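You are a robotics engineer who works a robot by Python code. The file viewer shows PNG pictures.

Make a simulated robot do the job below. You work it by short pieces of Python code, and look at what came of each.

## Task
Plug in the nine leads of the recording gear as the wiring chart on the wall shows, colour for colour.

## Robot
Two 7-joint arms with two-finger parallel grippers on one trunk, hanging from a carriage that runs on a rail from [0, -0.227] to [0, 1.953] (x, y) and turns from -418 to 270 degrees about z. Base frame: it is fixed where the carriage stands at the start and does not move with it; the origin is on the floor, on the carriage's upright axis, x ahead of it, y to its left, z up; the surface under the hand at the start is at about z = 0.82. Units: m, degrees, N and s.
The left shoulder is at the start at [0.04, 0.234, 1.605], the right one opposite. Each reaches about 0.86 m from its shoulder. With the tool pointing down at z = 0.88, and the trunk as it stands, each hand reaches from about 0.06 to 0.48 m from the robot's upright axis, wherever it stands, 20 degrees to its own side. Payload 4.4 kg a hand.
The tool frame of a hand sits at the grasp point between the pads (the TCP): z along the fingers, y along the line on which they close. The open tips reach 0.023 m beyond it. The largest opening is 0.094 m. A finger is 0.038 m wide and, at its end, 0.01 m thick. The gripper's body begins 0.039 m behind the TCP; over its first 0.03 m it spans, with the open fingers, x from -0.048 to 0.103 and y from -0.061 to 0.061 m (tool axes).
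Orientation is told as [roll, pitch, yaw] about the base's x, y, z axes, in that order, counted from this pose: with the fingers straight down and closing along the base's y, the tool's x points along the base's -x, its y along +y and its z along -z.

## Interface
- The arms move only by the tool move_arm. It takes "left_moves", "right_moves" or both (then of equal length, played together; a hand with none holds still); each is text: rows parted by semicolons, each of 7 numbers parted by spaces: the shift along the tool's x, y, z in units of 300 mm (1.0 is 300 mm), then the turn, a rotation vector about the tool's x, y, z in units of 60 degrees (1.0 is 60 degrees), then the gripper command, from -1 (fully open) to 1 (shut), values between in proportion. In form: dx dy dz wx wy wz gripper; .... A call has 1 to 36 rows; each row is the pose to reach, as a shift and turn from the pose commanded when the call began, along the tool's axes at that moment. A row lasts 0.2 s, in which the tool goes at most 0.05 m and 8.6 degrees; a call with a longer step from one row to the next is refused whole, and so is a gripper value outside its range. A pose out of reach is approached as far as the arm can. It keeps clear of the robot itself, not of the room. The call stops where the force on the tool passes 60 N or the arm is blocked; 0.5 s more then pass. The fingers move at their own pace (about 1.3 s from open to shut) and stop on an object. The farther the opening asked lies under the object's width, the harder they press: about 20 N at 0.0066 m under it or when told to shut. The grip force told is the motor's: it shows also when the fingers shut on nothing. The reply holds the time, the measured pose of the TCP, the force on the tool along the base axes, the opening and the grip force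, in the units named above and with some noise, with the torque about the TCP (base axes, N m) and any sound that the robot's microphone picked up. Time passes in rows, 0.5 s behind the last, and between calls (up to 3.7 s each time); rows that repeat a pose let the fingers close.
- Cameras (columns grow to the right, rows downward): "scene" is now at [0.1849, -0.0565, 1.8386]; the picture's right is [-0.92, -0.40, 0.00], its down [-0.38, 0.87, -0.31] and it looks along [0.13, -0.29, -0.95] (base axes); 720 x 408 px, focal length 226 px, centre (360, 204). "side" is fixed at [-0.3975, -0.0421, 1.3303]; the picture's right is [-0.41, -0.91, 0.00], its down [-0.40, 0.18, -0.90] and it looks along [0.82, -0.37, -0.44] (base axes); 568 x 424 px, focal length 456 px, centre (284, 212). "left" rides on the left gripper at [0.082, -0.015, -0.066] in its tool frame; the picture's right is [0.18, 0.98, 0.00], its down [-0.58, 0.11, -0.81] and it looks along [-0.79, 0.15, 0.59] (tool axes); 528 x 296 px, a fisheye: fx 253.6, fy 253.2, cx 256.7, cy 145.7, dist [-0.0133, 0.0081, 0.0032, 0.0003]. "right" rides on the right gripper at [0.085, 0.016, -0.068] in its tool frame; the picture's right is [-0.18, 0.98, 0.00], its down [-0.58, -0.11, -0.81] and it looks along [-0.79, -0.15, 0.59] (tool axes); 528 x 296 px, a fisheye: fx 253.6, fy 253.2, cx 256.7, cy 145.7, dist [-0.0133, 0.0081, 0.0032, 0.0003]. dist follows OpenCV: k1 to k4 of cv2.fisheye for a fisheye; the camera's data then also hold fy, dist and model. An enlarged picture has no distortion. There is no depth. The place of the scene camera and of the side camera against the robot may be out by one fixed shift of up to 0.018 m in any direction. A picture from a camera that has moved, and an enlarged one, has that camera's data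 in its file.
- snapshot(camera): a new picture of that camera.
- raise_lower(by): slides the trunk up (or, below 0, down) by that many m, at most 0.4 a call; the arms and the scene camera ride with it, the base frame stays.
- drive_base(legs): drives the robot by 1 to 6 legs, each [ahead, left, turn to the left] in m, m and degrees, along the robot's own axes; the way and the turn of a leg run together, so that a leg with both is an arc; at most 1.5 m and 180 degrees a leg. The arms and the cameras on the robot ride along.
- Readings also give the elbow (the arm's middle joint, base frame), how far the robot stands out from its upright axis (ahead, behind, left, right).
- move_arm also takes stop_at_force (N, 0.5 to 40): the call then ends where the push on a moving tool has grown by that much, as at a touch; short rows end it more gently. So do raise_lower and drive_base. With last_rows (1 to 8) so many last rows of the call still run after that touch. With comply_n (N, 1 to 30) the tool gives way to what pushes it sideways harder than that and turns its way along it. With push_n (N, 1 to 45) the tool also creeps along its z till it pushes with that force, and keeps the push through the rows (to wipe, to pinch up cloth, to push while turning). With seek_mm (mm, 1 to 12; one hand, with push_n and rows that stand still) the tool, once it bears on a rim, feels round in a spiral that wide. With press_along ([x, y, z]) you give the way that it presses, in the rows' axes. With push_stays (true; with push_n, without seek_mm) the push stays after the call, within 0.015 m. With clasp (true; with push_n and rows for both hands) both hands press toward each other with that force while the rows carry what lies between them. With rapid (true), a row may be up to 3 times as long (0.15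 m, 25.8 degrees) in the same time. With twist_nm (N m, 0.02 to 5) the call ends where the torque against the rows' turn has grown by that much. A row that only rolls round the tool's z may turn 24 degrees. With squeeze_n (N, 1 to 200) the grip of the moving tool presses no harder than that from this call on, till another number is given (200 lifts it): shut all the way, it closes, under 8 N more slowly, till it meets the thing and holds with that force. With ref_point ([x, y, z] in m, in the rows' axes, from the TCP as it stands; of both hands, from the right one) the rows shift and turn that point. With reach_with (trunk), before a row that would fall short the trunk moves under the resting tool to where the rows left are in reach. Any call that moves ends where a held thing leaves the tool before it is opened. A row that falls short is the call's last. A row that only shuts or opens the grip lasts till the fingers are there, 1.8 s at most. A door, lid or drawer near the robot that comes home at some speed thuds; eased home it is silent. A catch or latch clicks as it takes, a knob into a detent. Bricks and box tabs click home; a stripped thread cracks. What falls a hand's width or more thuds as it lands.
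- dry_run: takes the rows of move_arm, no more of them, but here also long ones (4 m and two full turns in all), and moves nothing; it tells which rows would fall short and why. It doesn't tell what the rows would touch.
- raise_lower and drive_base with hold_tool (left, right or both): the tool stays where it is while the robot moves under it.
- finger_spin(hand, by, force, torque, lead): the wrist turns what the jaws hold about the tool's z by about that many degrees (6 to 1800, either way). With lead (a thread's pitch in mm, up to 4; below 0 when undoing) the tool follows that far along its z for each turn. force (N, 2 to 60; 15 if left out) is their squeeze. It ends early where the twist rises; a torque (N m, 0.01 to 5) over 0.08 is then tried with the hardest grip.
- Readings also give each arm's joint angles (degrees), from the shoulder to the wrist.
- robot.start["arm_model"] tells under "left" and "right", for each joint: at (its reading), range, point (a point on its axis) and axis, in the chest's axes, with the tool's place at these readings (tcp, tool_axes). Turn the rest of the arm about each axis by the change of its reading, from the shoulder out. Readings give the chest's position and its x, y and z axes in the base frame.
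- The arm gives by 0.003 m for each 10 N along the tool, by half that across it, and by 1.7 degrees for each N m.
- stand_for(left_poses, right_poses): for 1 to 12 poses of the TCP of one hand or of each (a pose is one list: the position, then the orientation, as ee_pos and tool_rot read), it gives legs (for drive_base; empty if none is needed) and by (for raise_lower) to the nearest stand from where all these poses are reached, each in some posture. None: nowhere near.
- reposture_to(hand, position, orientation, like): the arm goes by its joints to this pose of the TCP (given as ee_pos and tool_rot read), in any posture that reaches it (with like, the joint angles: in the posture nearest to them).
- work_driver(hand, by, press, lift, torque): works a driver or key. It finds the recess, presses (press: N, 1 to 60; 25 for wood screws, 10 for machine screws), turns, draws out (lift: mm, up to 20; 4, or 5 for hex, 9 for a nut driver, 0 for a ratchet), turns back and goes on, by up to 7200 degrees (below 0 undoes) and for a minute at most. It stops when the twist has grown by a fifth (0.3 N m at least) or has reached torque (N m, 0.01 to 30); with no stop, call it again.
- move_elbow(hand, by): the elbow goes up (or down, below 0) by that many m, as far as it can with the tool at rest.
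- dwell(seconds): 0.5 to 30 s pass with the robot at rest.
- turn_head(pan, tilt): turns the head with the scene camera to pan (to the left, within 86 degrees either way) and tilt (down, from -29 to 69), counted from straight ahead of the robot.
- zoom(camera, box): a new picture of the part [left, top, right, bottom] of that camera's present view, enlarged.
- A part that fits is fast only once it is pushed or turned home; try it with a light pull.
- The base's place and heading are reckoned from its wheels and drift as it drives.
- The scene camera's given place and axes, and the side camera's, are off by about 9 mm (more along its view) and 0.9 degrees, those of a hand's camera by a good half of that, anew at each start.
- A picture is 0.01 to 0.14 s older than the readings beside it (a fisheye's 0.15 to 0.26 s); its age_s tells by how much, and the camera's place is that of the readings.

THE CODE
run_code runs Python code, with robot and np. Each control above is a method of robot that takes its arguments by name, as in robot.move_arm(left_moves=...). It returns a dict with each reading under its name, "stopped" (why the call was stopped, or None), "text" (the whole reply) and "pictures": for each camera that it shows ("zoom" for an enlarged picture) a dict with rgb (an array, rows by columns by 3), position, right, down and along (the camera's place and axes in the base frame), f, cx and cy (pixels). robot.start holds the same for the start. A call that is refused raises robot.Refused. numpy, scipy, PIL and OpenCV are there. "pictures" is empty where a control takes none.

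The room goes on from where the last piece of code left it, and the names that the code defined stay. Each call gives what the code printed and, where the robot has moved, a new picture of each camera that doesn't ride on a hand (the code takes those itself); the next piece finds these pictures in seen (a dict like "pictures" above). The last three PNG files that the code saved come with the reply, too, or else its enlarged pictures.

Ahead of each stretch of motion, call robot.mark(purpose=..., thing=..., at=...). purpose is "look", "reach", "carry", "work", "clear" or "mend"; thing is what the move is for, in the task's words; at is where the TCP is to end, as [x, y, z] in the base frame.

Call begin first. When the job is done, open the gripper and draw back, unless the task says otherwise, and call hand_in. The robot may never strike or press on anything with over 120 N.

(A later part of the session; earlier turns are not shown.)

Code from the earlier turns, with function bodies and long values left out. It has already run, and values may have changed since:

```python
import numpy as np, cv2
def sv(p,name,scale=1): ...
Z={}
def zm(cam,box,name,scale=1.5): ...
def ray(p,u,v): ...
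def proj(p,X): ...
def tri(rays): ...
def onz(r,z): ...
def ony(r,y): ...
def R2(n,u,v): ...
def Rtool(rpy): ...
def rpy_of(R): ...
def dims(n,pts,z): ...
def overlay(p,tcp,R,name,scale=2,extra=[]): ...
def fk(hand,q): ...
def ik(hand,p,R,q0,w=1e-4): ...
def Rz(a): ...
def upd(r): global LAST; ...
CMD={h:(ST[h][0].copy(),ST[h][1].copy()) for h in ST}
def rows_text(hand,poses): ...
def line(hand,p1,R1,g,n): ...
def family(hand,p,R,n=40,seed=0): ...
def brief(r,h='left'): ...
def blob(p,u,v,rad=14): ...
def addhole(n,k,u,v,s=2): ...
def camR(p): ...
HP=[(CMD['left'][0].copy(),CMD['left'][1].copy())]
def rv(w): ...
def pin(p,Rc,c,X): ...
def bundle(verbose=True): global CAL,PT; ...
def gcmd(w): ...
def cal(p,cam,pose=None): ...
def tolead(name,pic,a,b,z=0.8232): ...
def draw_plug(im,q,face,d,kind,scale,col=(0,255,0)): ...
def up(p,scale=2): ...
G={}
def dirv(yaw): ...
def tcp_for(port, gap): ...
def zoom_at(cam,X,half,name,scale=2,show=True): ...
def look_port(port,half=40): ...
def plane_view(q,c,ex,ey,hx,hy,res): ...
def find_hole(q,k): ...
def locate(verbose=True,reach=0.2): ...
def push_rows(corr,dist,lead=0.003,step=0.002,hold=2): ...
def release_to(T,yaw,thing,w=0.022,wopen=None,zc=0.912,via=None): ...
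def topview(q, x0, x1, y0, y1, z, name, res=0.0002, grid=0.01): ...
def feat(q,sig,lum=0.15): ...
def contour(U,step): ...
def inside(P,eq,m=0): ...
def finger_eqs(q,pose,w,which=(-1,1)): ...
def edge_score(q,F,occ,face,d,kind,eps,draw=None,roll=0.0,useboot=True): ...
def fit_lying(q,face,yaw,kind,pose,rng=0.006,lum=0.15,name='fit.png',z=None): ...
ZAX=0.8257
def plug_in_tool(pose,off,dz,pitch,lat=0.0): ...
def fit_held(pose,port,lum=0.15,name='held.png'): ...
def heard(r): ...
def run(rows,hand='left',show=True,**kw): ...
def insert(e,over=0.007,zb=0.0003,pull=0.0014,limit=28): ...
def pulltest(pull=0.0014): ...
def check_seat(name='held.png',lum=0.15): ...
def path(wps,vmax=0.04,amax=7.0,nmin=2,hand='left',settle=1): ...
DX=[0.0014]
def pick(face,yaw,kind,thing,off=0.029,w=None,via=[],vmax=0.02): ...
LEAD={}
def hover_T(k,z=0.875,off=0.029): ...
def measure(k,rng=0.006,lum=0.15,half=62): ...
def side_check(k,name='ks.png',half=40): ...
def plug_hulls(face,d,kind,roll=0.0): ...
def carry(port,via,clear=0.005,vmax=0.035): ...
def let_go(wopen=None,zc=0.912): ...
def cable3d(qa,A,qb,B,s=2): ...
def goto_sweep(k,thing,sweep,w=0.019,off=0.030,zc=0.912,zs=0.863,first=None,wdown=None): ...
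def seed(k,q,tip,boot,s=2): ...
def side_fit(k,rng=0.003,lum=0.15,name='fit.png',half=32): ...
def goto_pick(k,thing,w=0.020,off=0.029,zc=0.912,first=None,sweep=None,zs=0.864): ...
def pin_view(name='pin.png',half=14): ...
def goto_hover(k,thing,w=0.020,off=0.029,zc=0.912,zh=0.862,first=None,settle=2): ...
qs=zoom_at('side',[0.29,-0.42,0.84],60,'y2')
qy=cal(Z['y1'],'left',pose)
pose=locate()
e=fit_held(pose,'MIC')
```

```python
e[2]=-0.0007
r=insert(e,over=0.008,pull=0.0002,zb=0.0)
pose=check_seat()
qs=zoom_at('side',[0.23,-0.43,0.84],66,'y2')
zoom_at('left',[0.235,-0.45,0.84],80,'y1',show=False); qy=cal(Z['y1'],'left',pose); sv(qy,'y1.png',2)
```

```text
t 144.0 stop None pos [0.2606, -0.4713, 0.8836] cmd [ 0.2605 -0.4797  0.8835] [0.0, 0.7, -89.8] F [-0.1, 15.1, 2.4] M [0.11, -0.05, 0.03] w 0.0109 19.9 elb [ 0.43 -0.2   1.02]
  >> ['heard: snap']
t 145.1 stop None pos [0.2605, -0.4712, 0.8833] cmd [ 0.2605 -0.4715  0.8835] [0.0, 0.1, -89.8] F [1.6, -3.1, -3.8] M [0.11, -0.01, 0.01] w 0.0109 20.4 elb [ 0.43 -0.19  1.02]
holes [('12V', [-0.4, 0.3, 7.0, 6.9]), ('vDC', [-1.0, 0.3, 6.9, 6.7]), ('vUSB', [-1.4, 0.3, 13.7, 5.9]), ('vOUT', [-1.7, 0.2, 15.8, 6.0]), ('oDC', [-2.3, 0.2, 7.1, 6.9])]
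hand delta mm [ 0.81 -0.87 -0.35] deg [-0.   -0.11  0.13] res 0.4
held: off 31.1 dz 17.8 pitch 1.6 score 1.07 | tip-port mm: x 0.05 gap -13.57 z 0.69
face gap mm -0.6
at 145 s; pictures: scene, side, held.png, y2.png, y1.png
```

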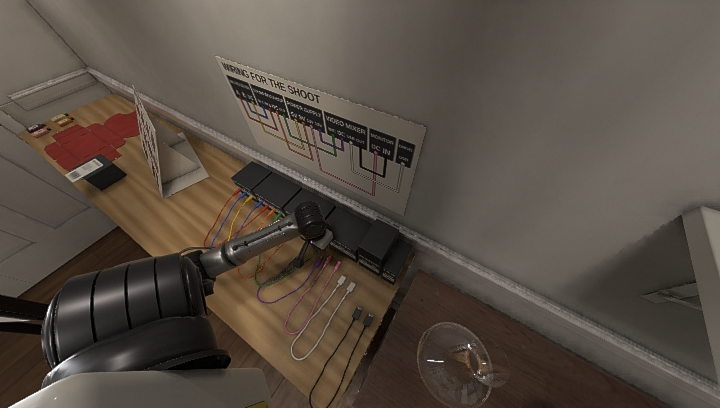

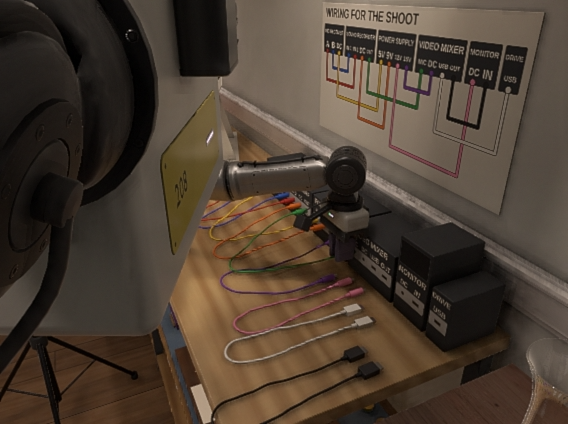

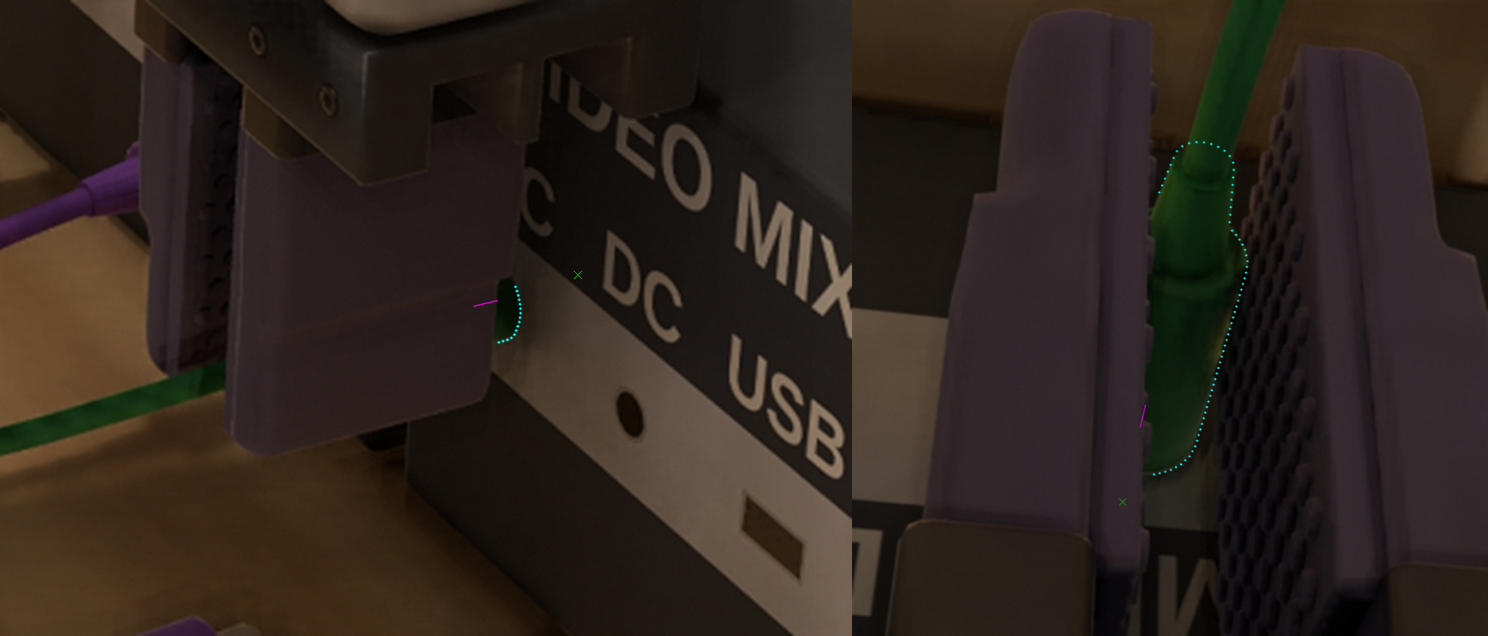

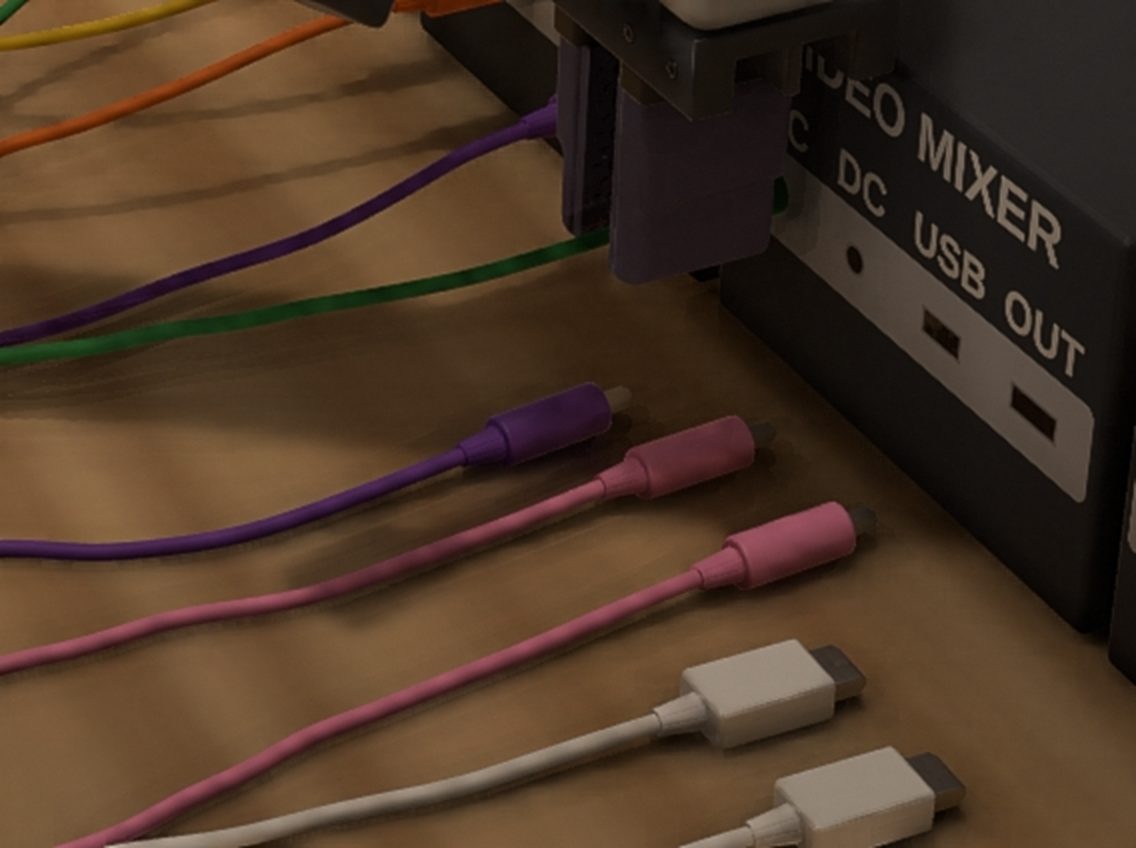

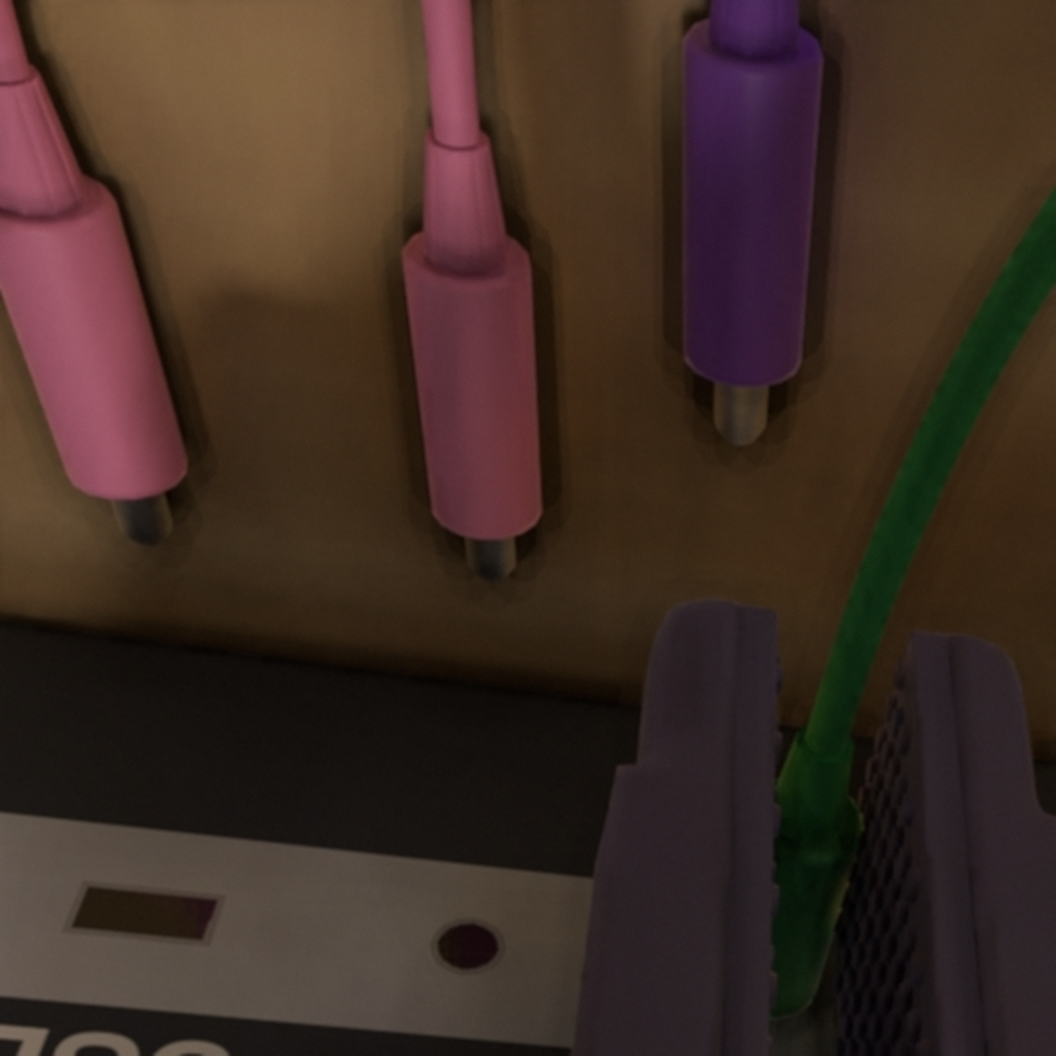

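```python
f,yaw,kind=measure('pk1',rng=0.003,half=45)
assert abs(f[0]-0.2245)<0.002 and abs(yaw+86)<3
DX[0]=0.0009
r=goto_pick('pk1','pink lead, first plug',w=0.018,off=0.030,zc=0.910)
G['dz']=0.0180; G['dx']=-0.0004
r=carry('12V',[[0.221,-0.441,0.872],[0.228,-0.439,0.904],[0.290,-0.443,0.914],[0.344,-0.451,0.905]])
pose=locate(); e=fit_held(pose,'12V'); pin_view()
```

```text
holes [('12V', [-0.4, 0.3, 7.0, 6.9]), ('vDC', [-1.0, 0.3, 6.9, 6.7]), ('vUSB', [-1.4, 0.3, 13.7, 5.9]), ('vOUT', [-1.7, 0.2, 15.8, 6.0]), ('oDC', [-2.3, 0.2, 7.1, 6.9])]
hand delta mm [ 0.81 -0.87 -0.35] deg [-0.   -0.11  0.13] res 0.4
lying fit: face [ 0.2247 -0.4736  0.8257] yaw -87.0 shift [-0.1  0.3 -1.2] score 0.534
t 149.2 stop None pos [0.2225, -0.4427, 0.8437] cmd [ 0.2222 -0.4437  0.8438] [0.2, 0.2, -87.2] F [-0.1, -0.3, -0.4] M [0.01, 0.0, -0.02] w 0.0108 20.0 elb [ 0.44 -0.2   1.02]
t 152.1 stop None pos [0.3483, -0.4599, 0.8824] cmd [ 0.3482 -0.4597  0.8831] [-0.1, 0.4, -90.0] F [0.4, -0.2, -0.2] M [-0.01, -0.01, -0.03] w 0.0108 19.8 elb [ 0.49 -0.16  1.08]
holes [('vDC', [-0.6, 0.0, 6.9, 6.8]), ('vUSB', [-0.6, 0.1, 13.5, 5.8])]
hand delta mm [ 0.46 -0.1  -0.05] deg [0.   0.01 0.01] res 0.2
held: off 29.4 dz 17.9 pitch 0.7 score 0.80 | tip-port mm: x 0.07 gap 4.82 z 0.20
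at 152 s; pictures: scene, side, fit.png, held.png, pin.png
```

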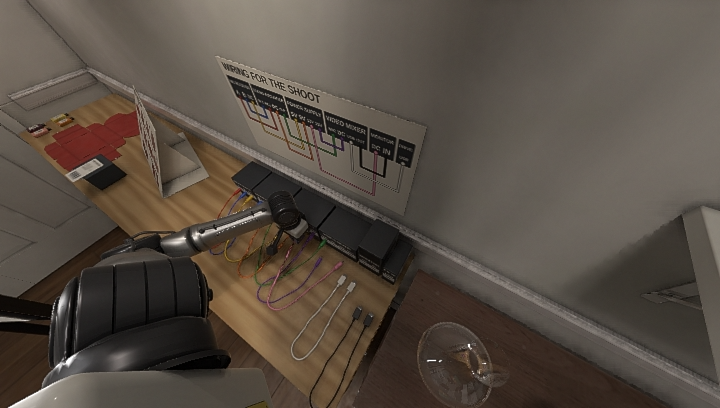

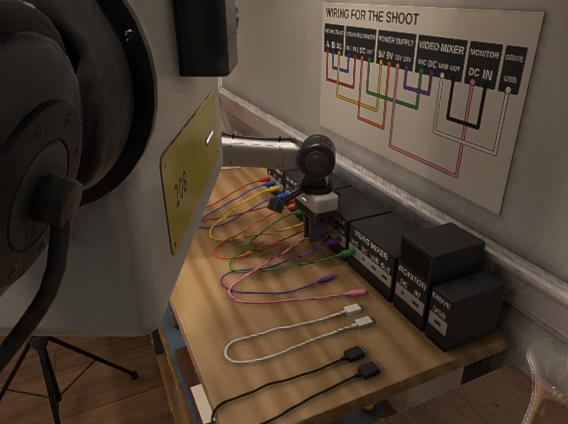

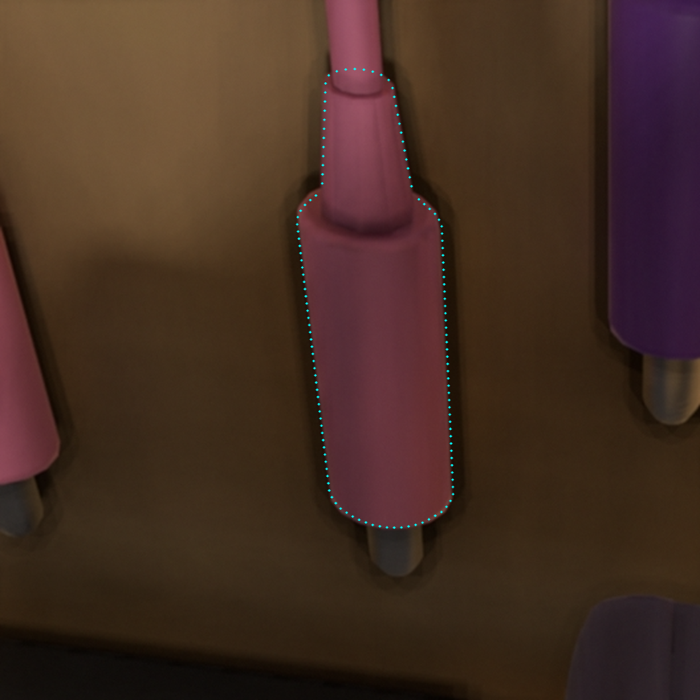

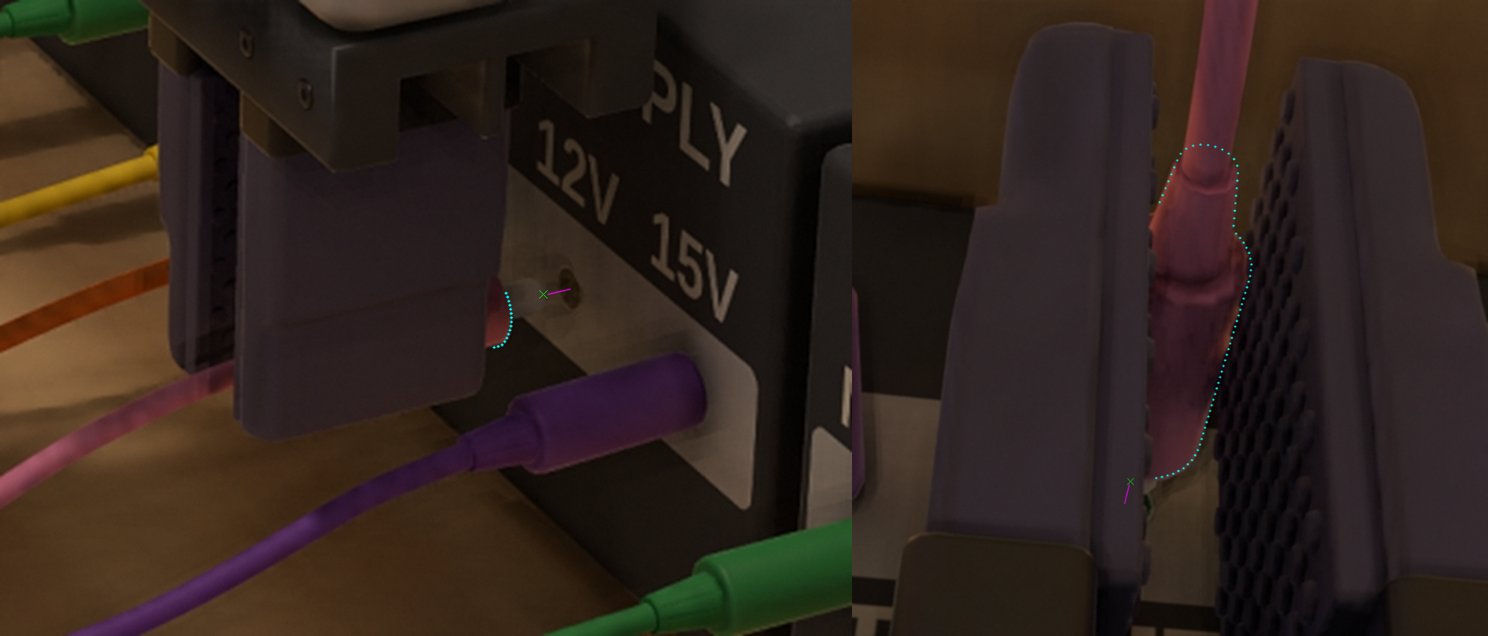

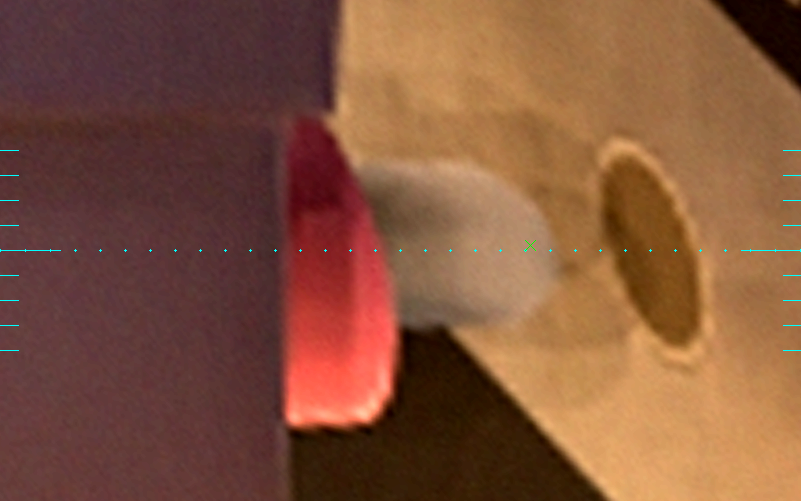

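```python
r=insert(e,over=0.0075,pull=0.0008,zb=0.0)
pose=check_seat()
qs=zoom_at('side',[0.23,-0.42,0.84],66,'y2')
zoom_at('left',[0.25,-0.445,0.84],60,'y1',show=False); qy=cal(Z['y1'],'left',pose); sv(qy,'y1.png',2)
z=robot.zoom(camera='scene',box=[245,225,405,355])['pictures']['zoom']; sv(z,'kc.png',1.5); Z['kc']=z
```

```text
t 154.7 stop None pos [0.3472, -0.4735, 0.8823] cmd [ 0.3482 -0.4805  0.8829] [-0.2, 1.1, -90.1] F [-0.7, 14.4, 5.8] M [0.06, 0.0, -0.01] w 0.0108 19.7 elb [ 0.49 -0.19  1.08]
  >> ['heard: snap']
t 155.8 stop None pos [0.3472, -0.4732, 0.882] cmd [ 0.3482 -0.4722  0.8829] [-0.2, 0.5, -90.0] F [-0.6, -4.7, -3.9] M [0.07, -0.01, -0.02] w 0.0108 20.1 elb [ 0.49 -0.18  1.08]
holes [('vDC', [-1.3, 1.0, 7.0, 6.8]), ('vUSB', [-1.7, 1.0, 13.7, 5.9])]
hand delta mm [ 0.48 -0.77  0.22] deg [-0.02  0.01  0.1 ] res 0.1
held: off 30.2 dz 17.7 pitch 2.6 score 0.82 | tip-port mm: x 0.07 gap -9.14 z 0.67
face gap mm -0.6
at 156 s; pictures: scene, side, y2.png, y1.png, kc.png
```

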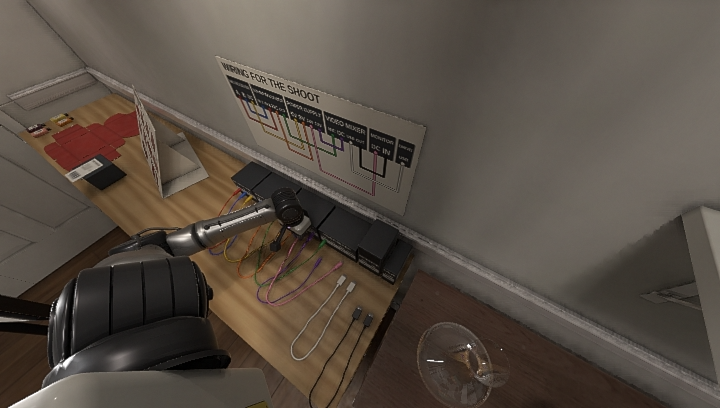

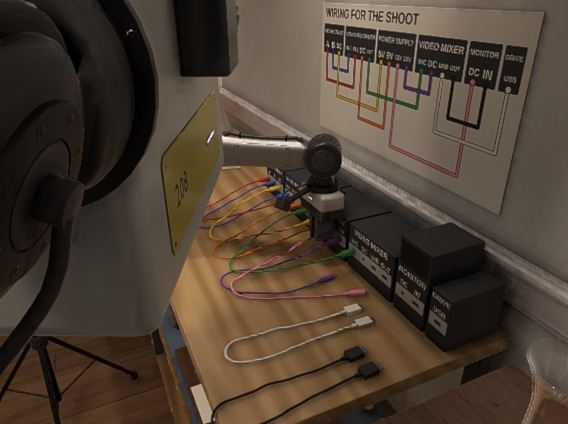

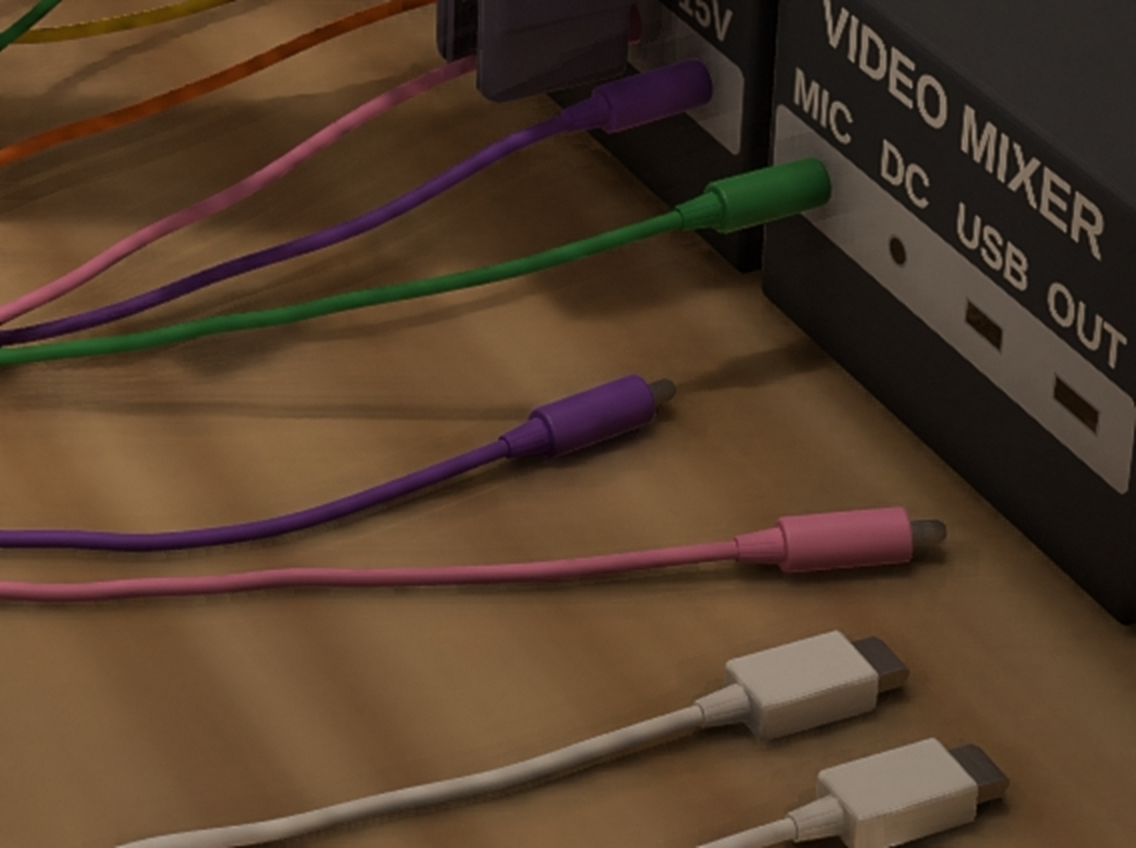

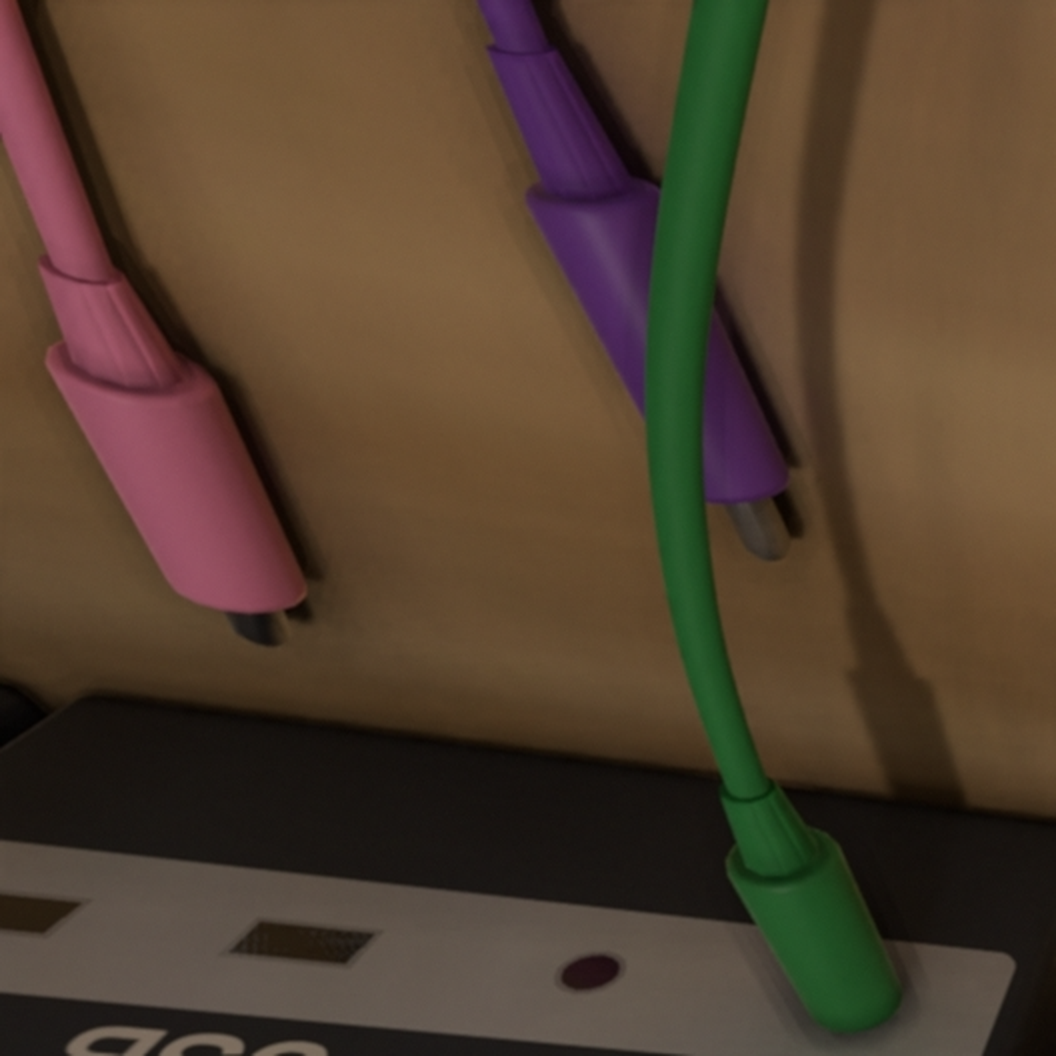

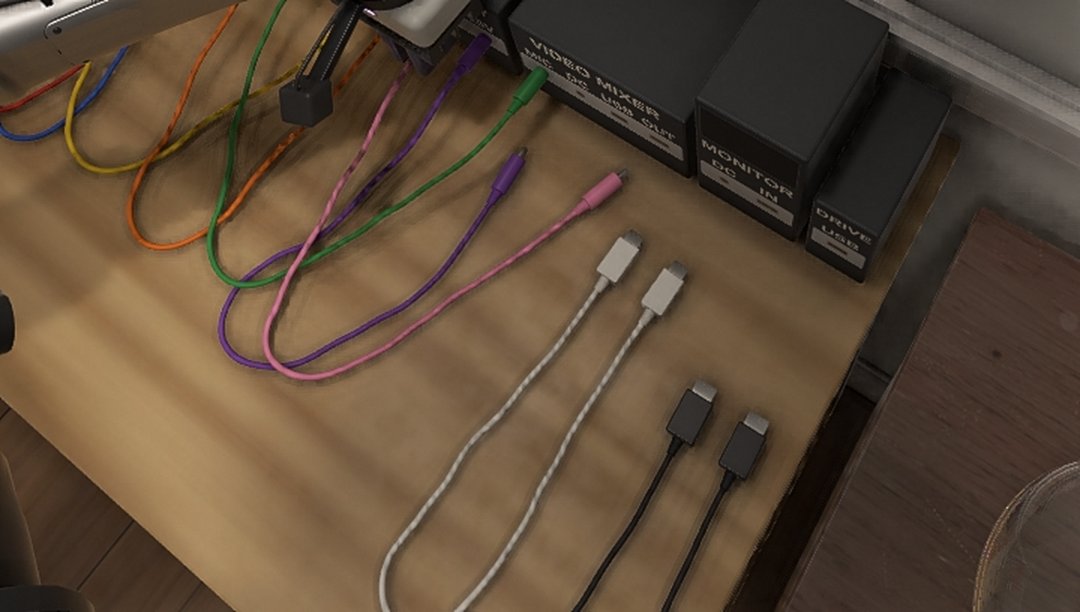

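```python
print(cable3d(qs,[(680,217),(600,245),(500,274),(400,292)],qy,[(745,790),(700,660),(675,500),(675,350),(690,200),(730,0)]))
seed('pu2',qs,(675,389),(505,445)); side_fit('pu2')
seed('pu2',qy,(772,555),(520,45)); side_fit('pu2',name=None)
```

```text
[[ 0.2613 -0.4651  0.865   0.0003]
 [ 0.2628 -0.4449  0.862   0.    ]
 [ 0.269  -0.4221  0.8567  0.    ]
 [ 0.2789 -0.4013  0.8517  0.    ]]
pu2 len 47.1 (array([ 0.2496, -0.4511,  0.8257]), np.float64(-86.23258456796309))
lying fit: face [ 0.2505 -0.4507  0.8257] yaw -84.2 shift [0.9 0.3 2.1] score 0.525
pu2 len 47.5 (array([ 0.2501, -0.4511,  0.8257]), np.float64(-85.10536873427583))
lying fit: face [ 0.2505 -0.4508  0.8257] yaw -84.1 shift [0.4 0.3 1. ] score 0.533
at 156 s; pictures: fit.png
```

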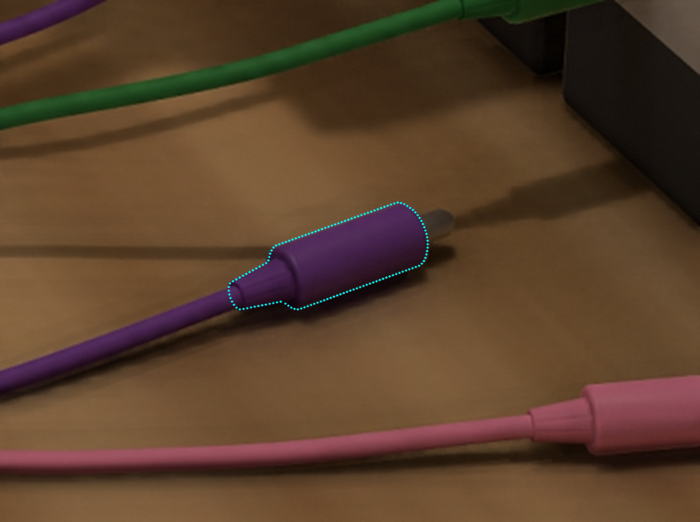

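```python
LEAD['pu2']=(np.array([0.2503,-0.4509,ZAX]),-84.6,'dc'); DX[0]=0.0006
def goto_pick(k,thing,w=0.020,off=0.029,zc=0.912,first=None,sweep=None,zs=0.863,wdown=None):
    f,yaw,kind=LEAD[k]; T=f-dirv(yaw)*off; T[0]-=DX[0]; rp=[0,0,yaw]; wd=wdown or w
    via=let_go(zc=zc) if first is None else first
    P=CMD['left'][0]; S=T+[sweep or 0,0,0]; y0=rpy_of(CMD['left'][1])[2]
    D=np.linalg.norm((S-P)[:2])
    for t in ([0.5] if 0.05<D<0.1 else [0.25,0.75] if D>=0.1 else []):
        m=P+(S-P)*t; via+=[(np.array([m[0],m[1],zc+0.002]),[0,0,y0+(yaw-y0)*t],wd)]
    via+=[(np.array([S[0],S[1],zc-0.010]),rp,wd),(np.array([S[0],S[1],0.880]),rp,wd)]
    if sweep: via+=[(np.array([S[0]-sweep*0.1,S[1],zs+0.003]),rp,wd),(np.array([T[0],T[1],zs]),rp,w),(np.array([T[0],T[1],zs-0.002]),rp,w),(np.array([T[0],T[1],zs-0.005]),rp,w)]
    else: via+=[(np.array([T[0],T[1],0.864]),rp,w)]
    return pick(f,yaw,kind,thing,off=off,w=w,via=via,vmax=0.035)
r=goto_pick('pu2','purple lead, second plug',w=0.020,off=0.032,sweep=-0.013)
G['dz']=0.0179; G['dx']=-0.0006
r=carry('vDC',[[0.235,-0.424,0.864],[0.227,-0.446,0.883]])
pose=locate(); e=fit_held(pose,'vDC'); pin_view()
```

```text
t 161.5 stop None pos [0.2477, -0.4192, 0.8435] cmd [ 0.2467 -0.419   0.8438] [0.0, 0.3, -84.7] F [0.3, -0.1, 0.7] M [-0.03, -0.03, 0.04] w 0.0107 20.1 elb [ 0.45 -0.16  1.03]
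t 163.2 stop None pos [0.2278, -0.4572, 0.8828] cmd [ 0.2267 -0.4581  0.883 ] [0.3, 0.2, -89.7] F [0.1, -0.2, 0.1] M [0.01, 0.01, 0.02] w 0.0107 20.2 elb [ 0.45 -0.22  1.03]
holes [('vUSB', [-0.8, 0.5, 13.5, 5.9]), ('vOUT', [-1.0, 0.5, 15.7, 5.9]), ('oDC', [-1.3, 0.4, 7.1, 6.9]), ('oIN', [-1.7, 0.3, 15.8, 5.9])]
hand delta mm [ 0.6  -0.77  0.01] deg [-0.01 -0.1   0.07] res 0.4
held: off 31.7 dz 17.5 pitch 0.5 score 0.99 | tip-port mm: x 0.07 gap 3.80 z 0.45
at 163 s; pictures: scene, side, held.png, pin.png
```

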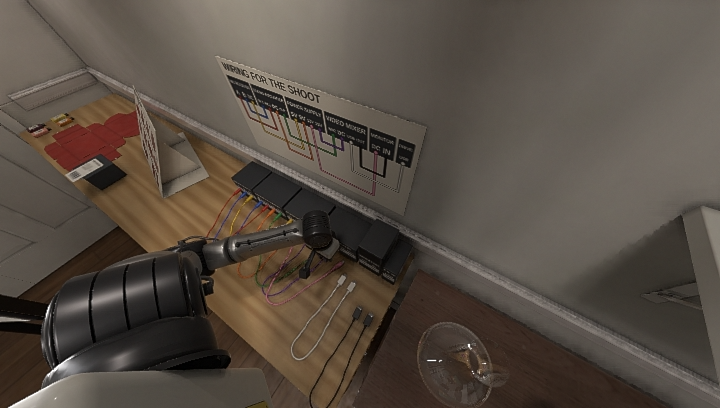

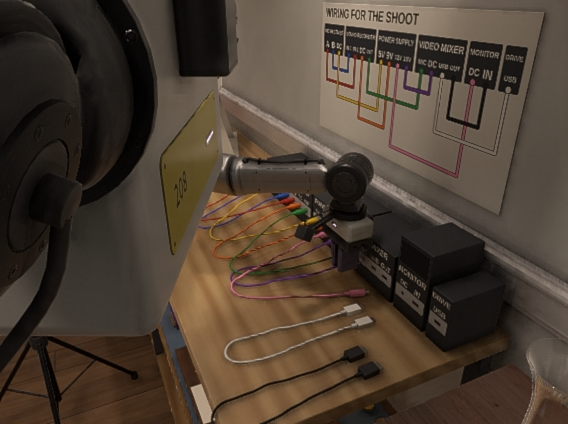

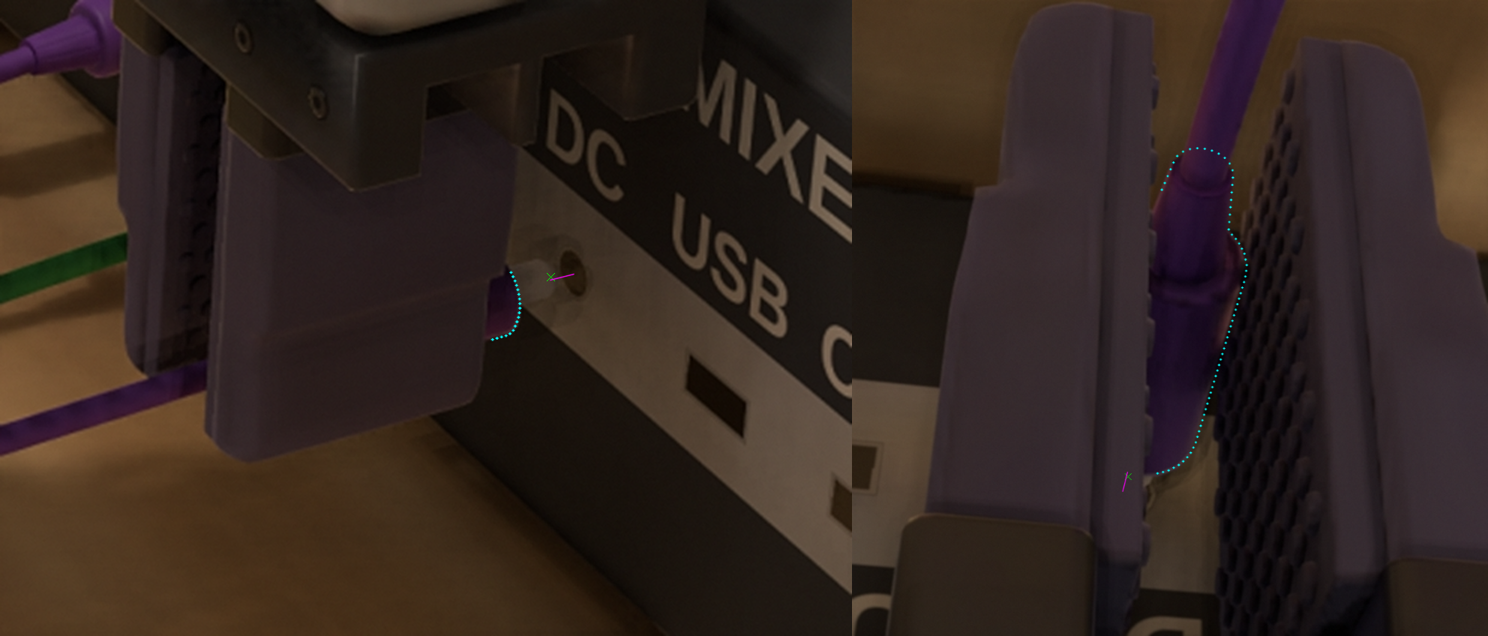

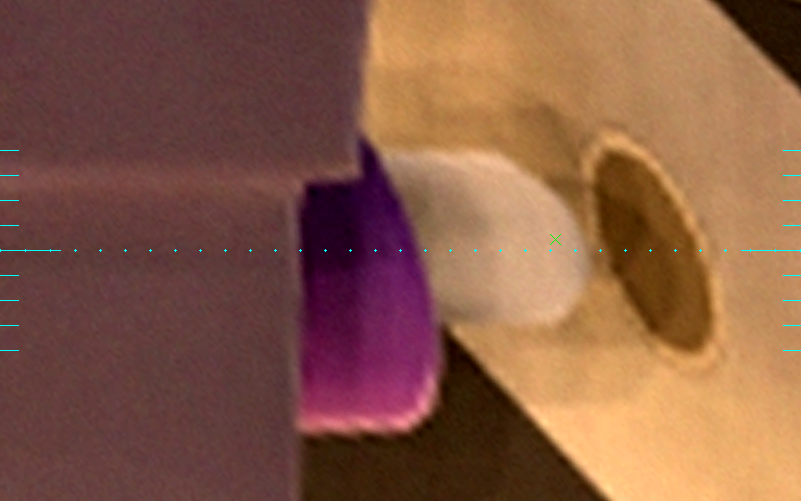

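```python
zoom_at('left',[0.15,-0.44,0.83],75,'w1',show=False); qw=cal(Z['w1'],'left',pose); sv(qw,'w1.png',2)
r=insert(e,over=0.0075,pull=0.0003,zb=0.0)
pose=check_seat()
qs=zoom_at('side',[0.13,-0.42,0.84],75,'y2')
q=zoom_at('scene',pose[0]+[0,0,0.05],45,'kc',scale=1.5)
```

```text
t 165.8 stop None pos [0.2268, -0.4703, 0.8812] cmd [ 0.2267 -0.4779  0.8825] [0.1, 0.9, -89.9] F [1.0, 13.8, 5.3] M [0.09, -0.04, 0.04] w 0.0107 19.7 elb [ 0.44 -0.23  1.03]
  >> ['heard: snap']
t 166.9 stop None pos [0.2267, -0.4701, 0.8809] cmd [ 0.2267 -0.4701  0.8825] [0.2, 0.3, -89.6] F [1.8, -3.3, -0.4] M [0.04, -0.03, 0.04] w 0.0107 19.3 elb [ 0.44 -0.23  1.03]
holes [('vUSB', [-0.7, 1.0, 13.6, 5.8]), ('vOUT', [-1.3, 0.9, 15.9, 6.0]), ('oDC', [-2.0, 0.9, 7.2, 6.9]), ('oIN', [-2.8, 0.9, 16.0, 6.1])]
hand delta mm [ 0.39 -1.65 -0.23] deg [-0.01 -0.11  0.13] res 0.5
held: off 31.7 dz 17.0 pitch 2.5 score 0.99 | tip-port mm: x -0.17 gap -9.07 z 0.64
face gap mm -0.6
at 167 s; pictures: scene, side, held.png, y2.png, kc.png
```

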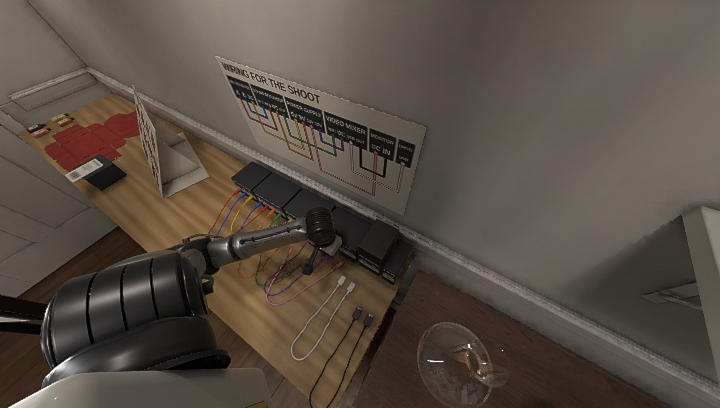

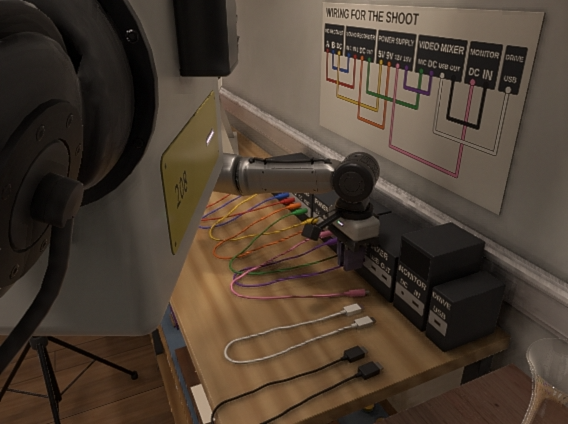

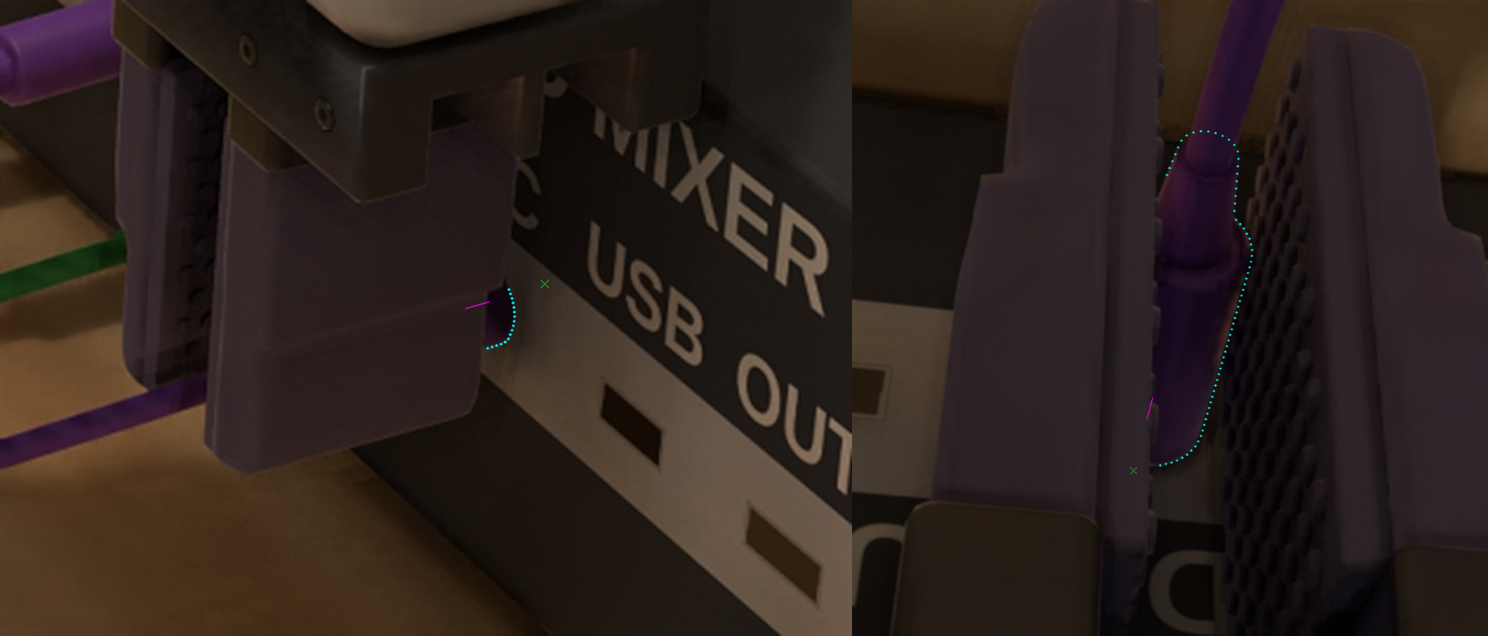

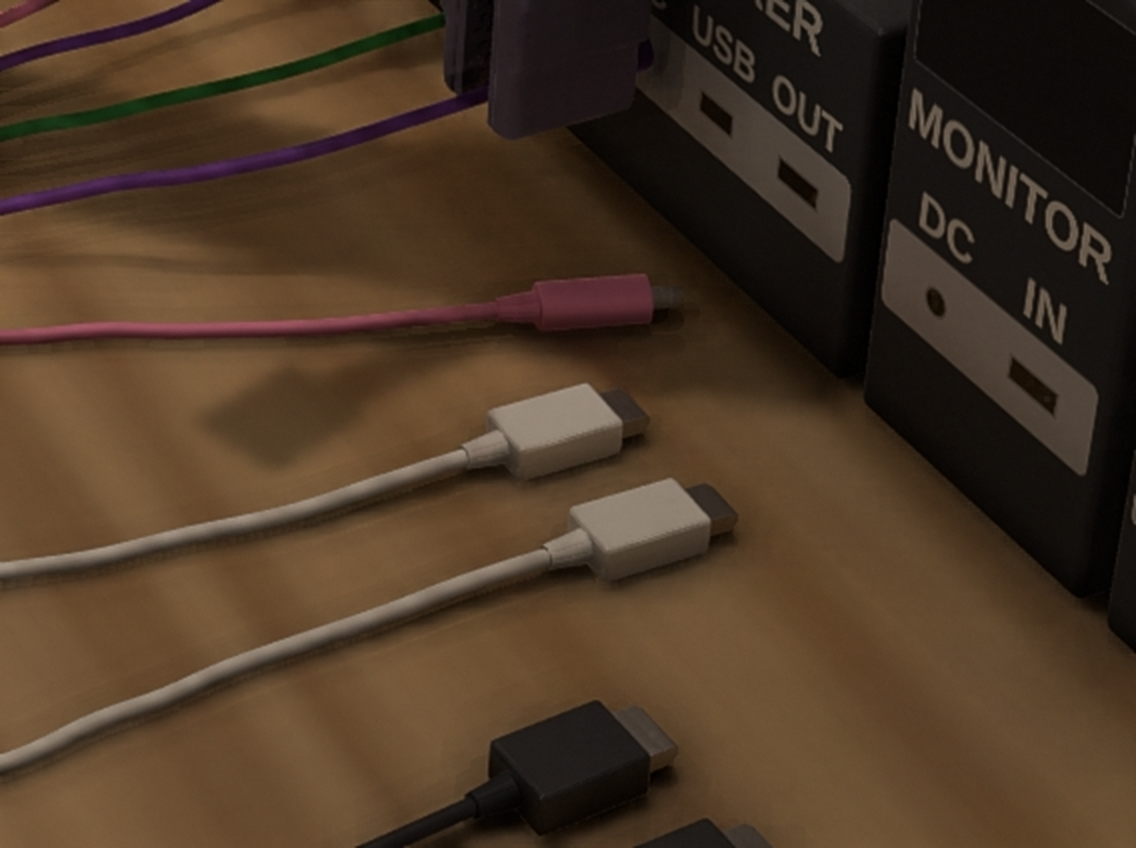

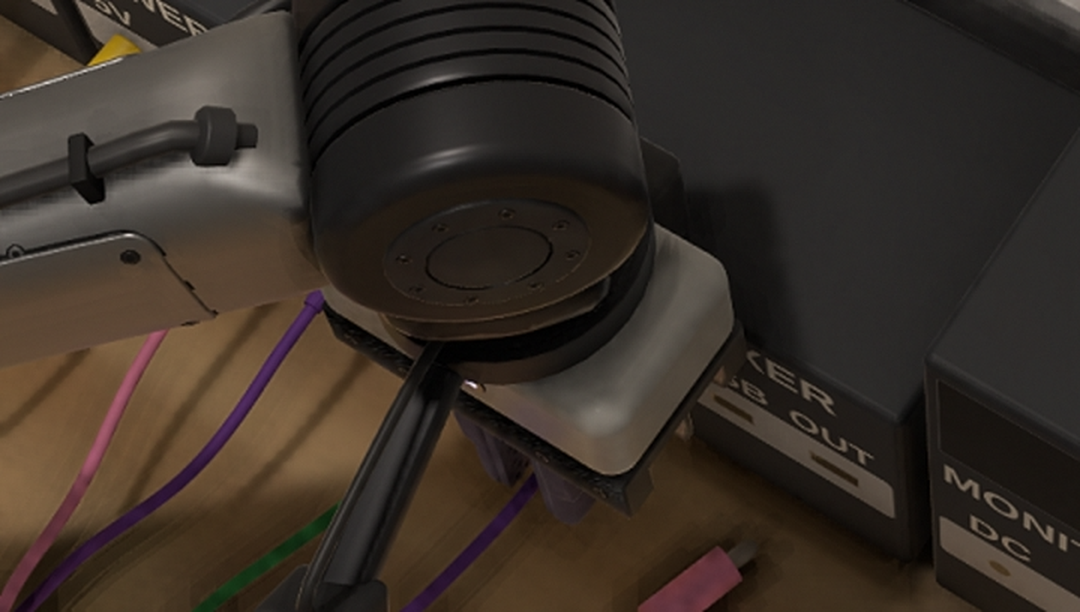

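```python
ex=[(-.048,-.026,-.022,.022,-.09,-.053,(255,255,0)),(-.027,.027,-.052,.052,-.056,-.039,(0,255,0))]
overlay(cal(Z['s12'],'side'),*HP[1],'o1.png',2,ex)
q=zoom_at('side',pose[0]+[0,-0.01,0.05],55,'kb',show=False); overlay(q,*pose,'o2.png',2,ex)
sv(qw,'o3.png',2)
```

```text
at 167 s; pictures: o1.png, o2.png, o3.png
```

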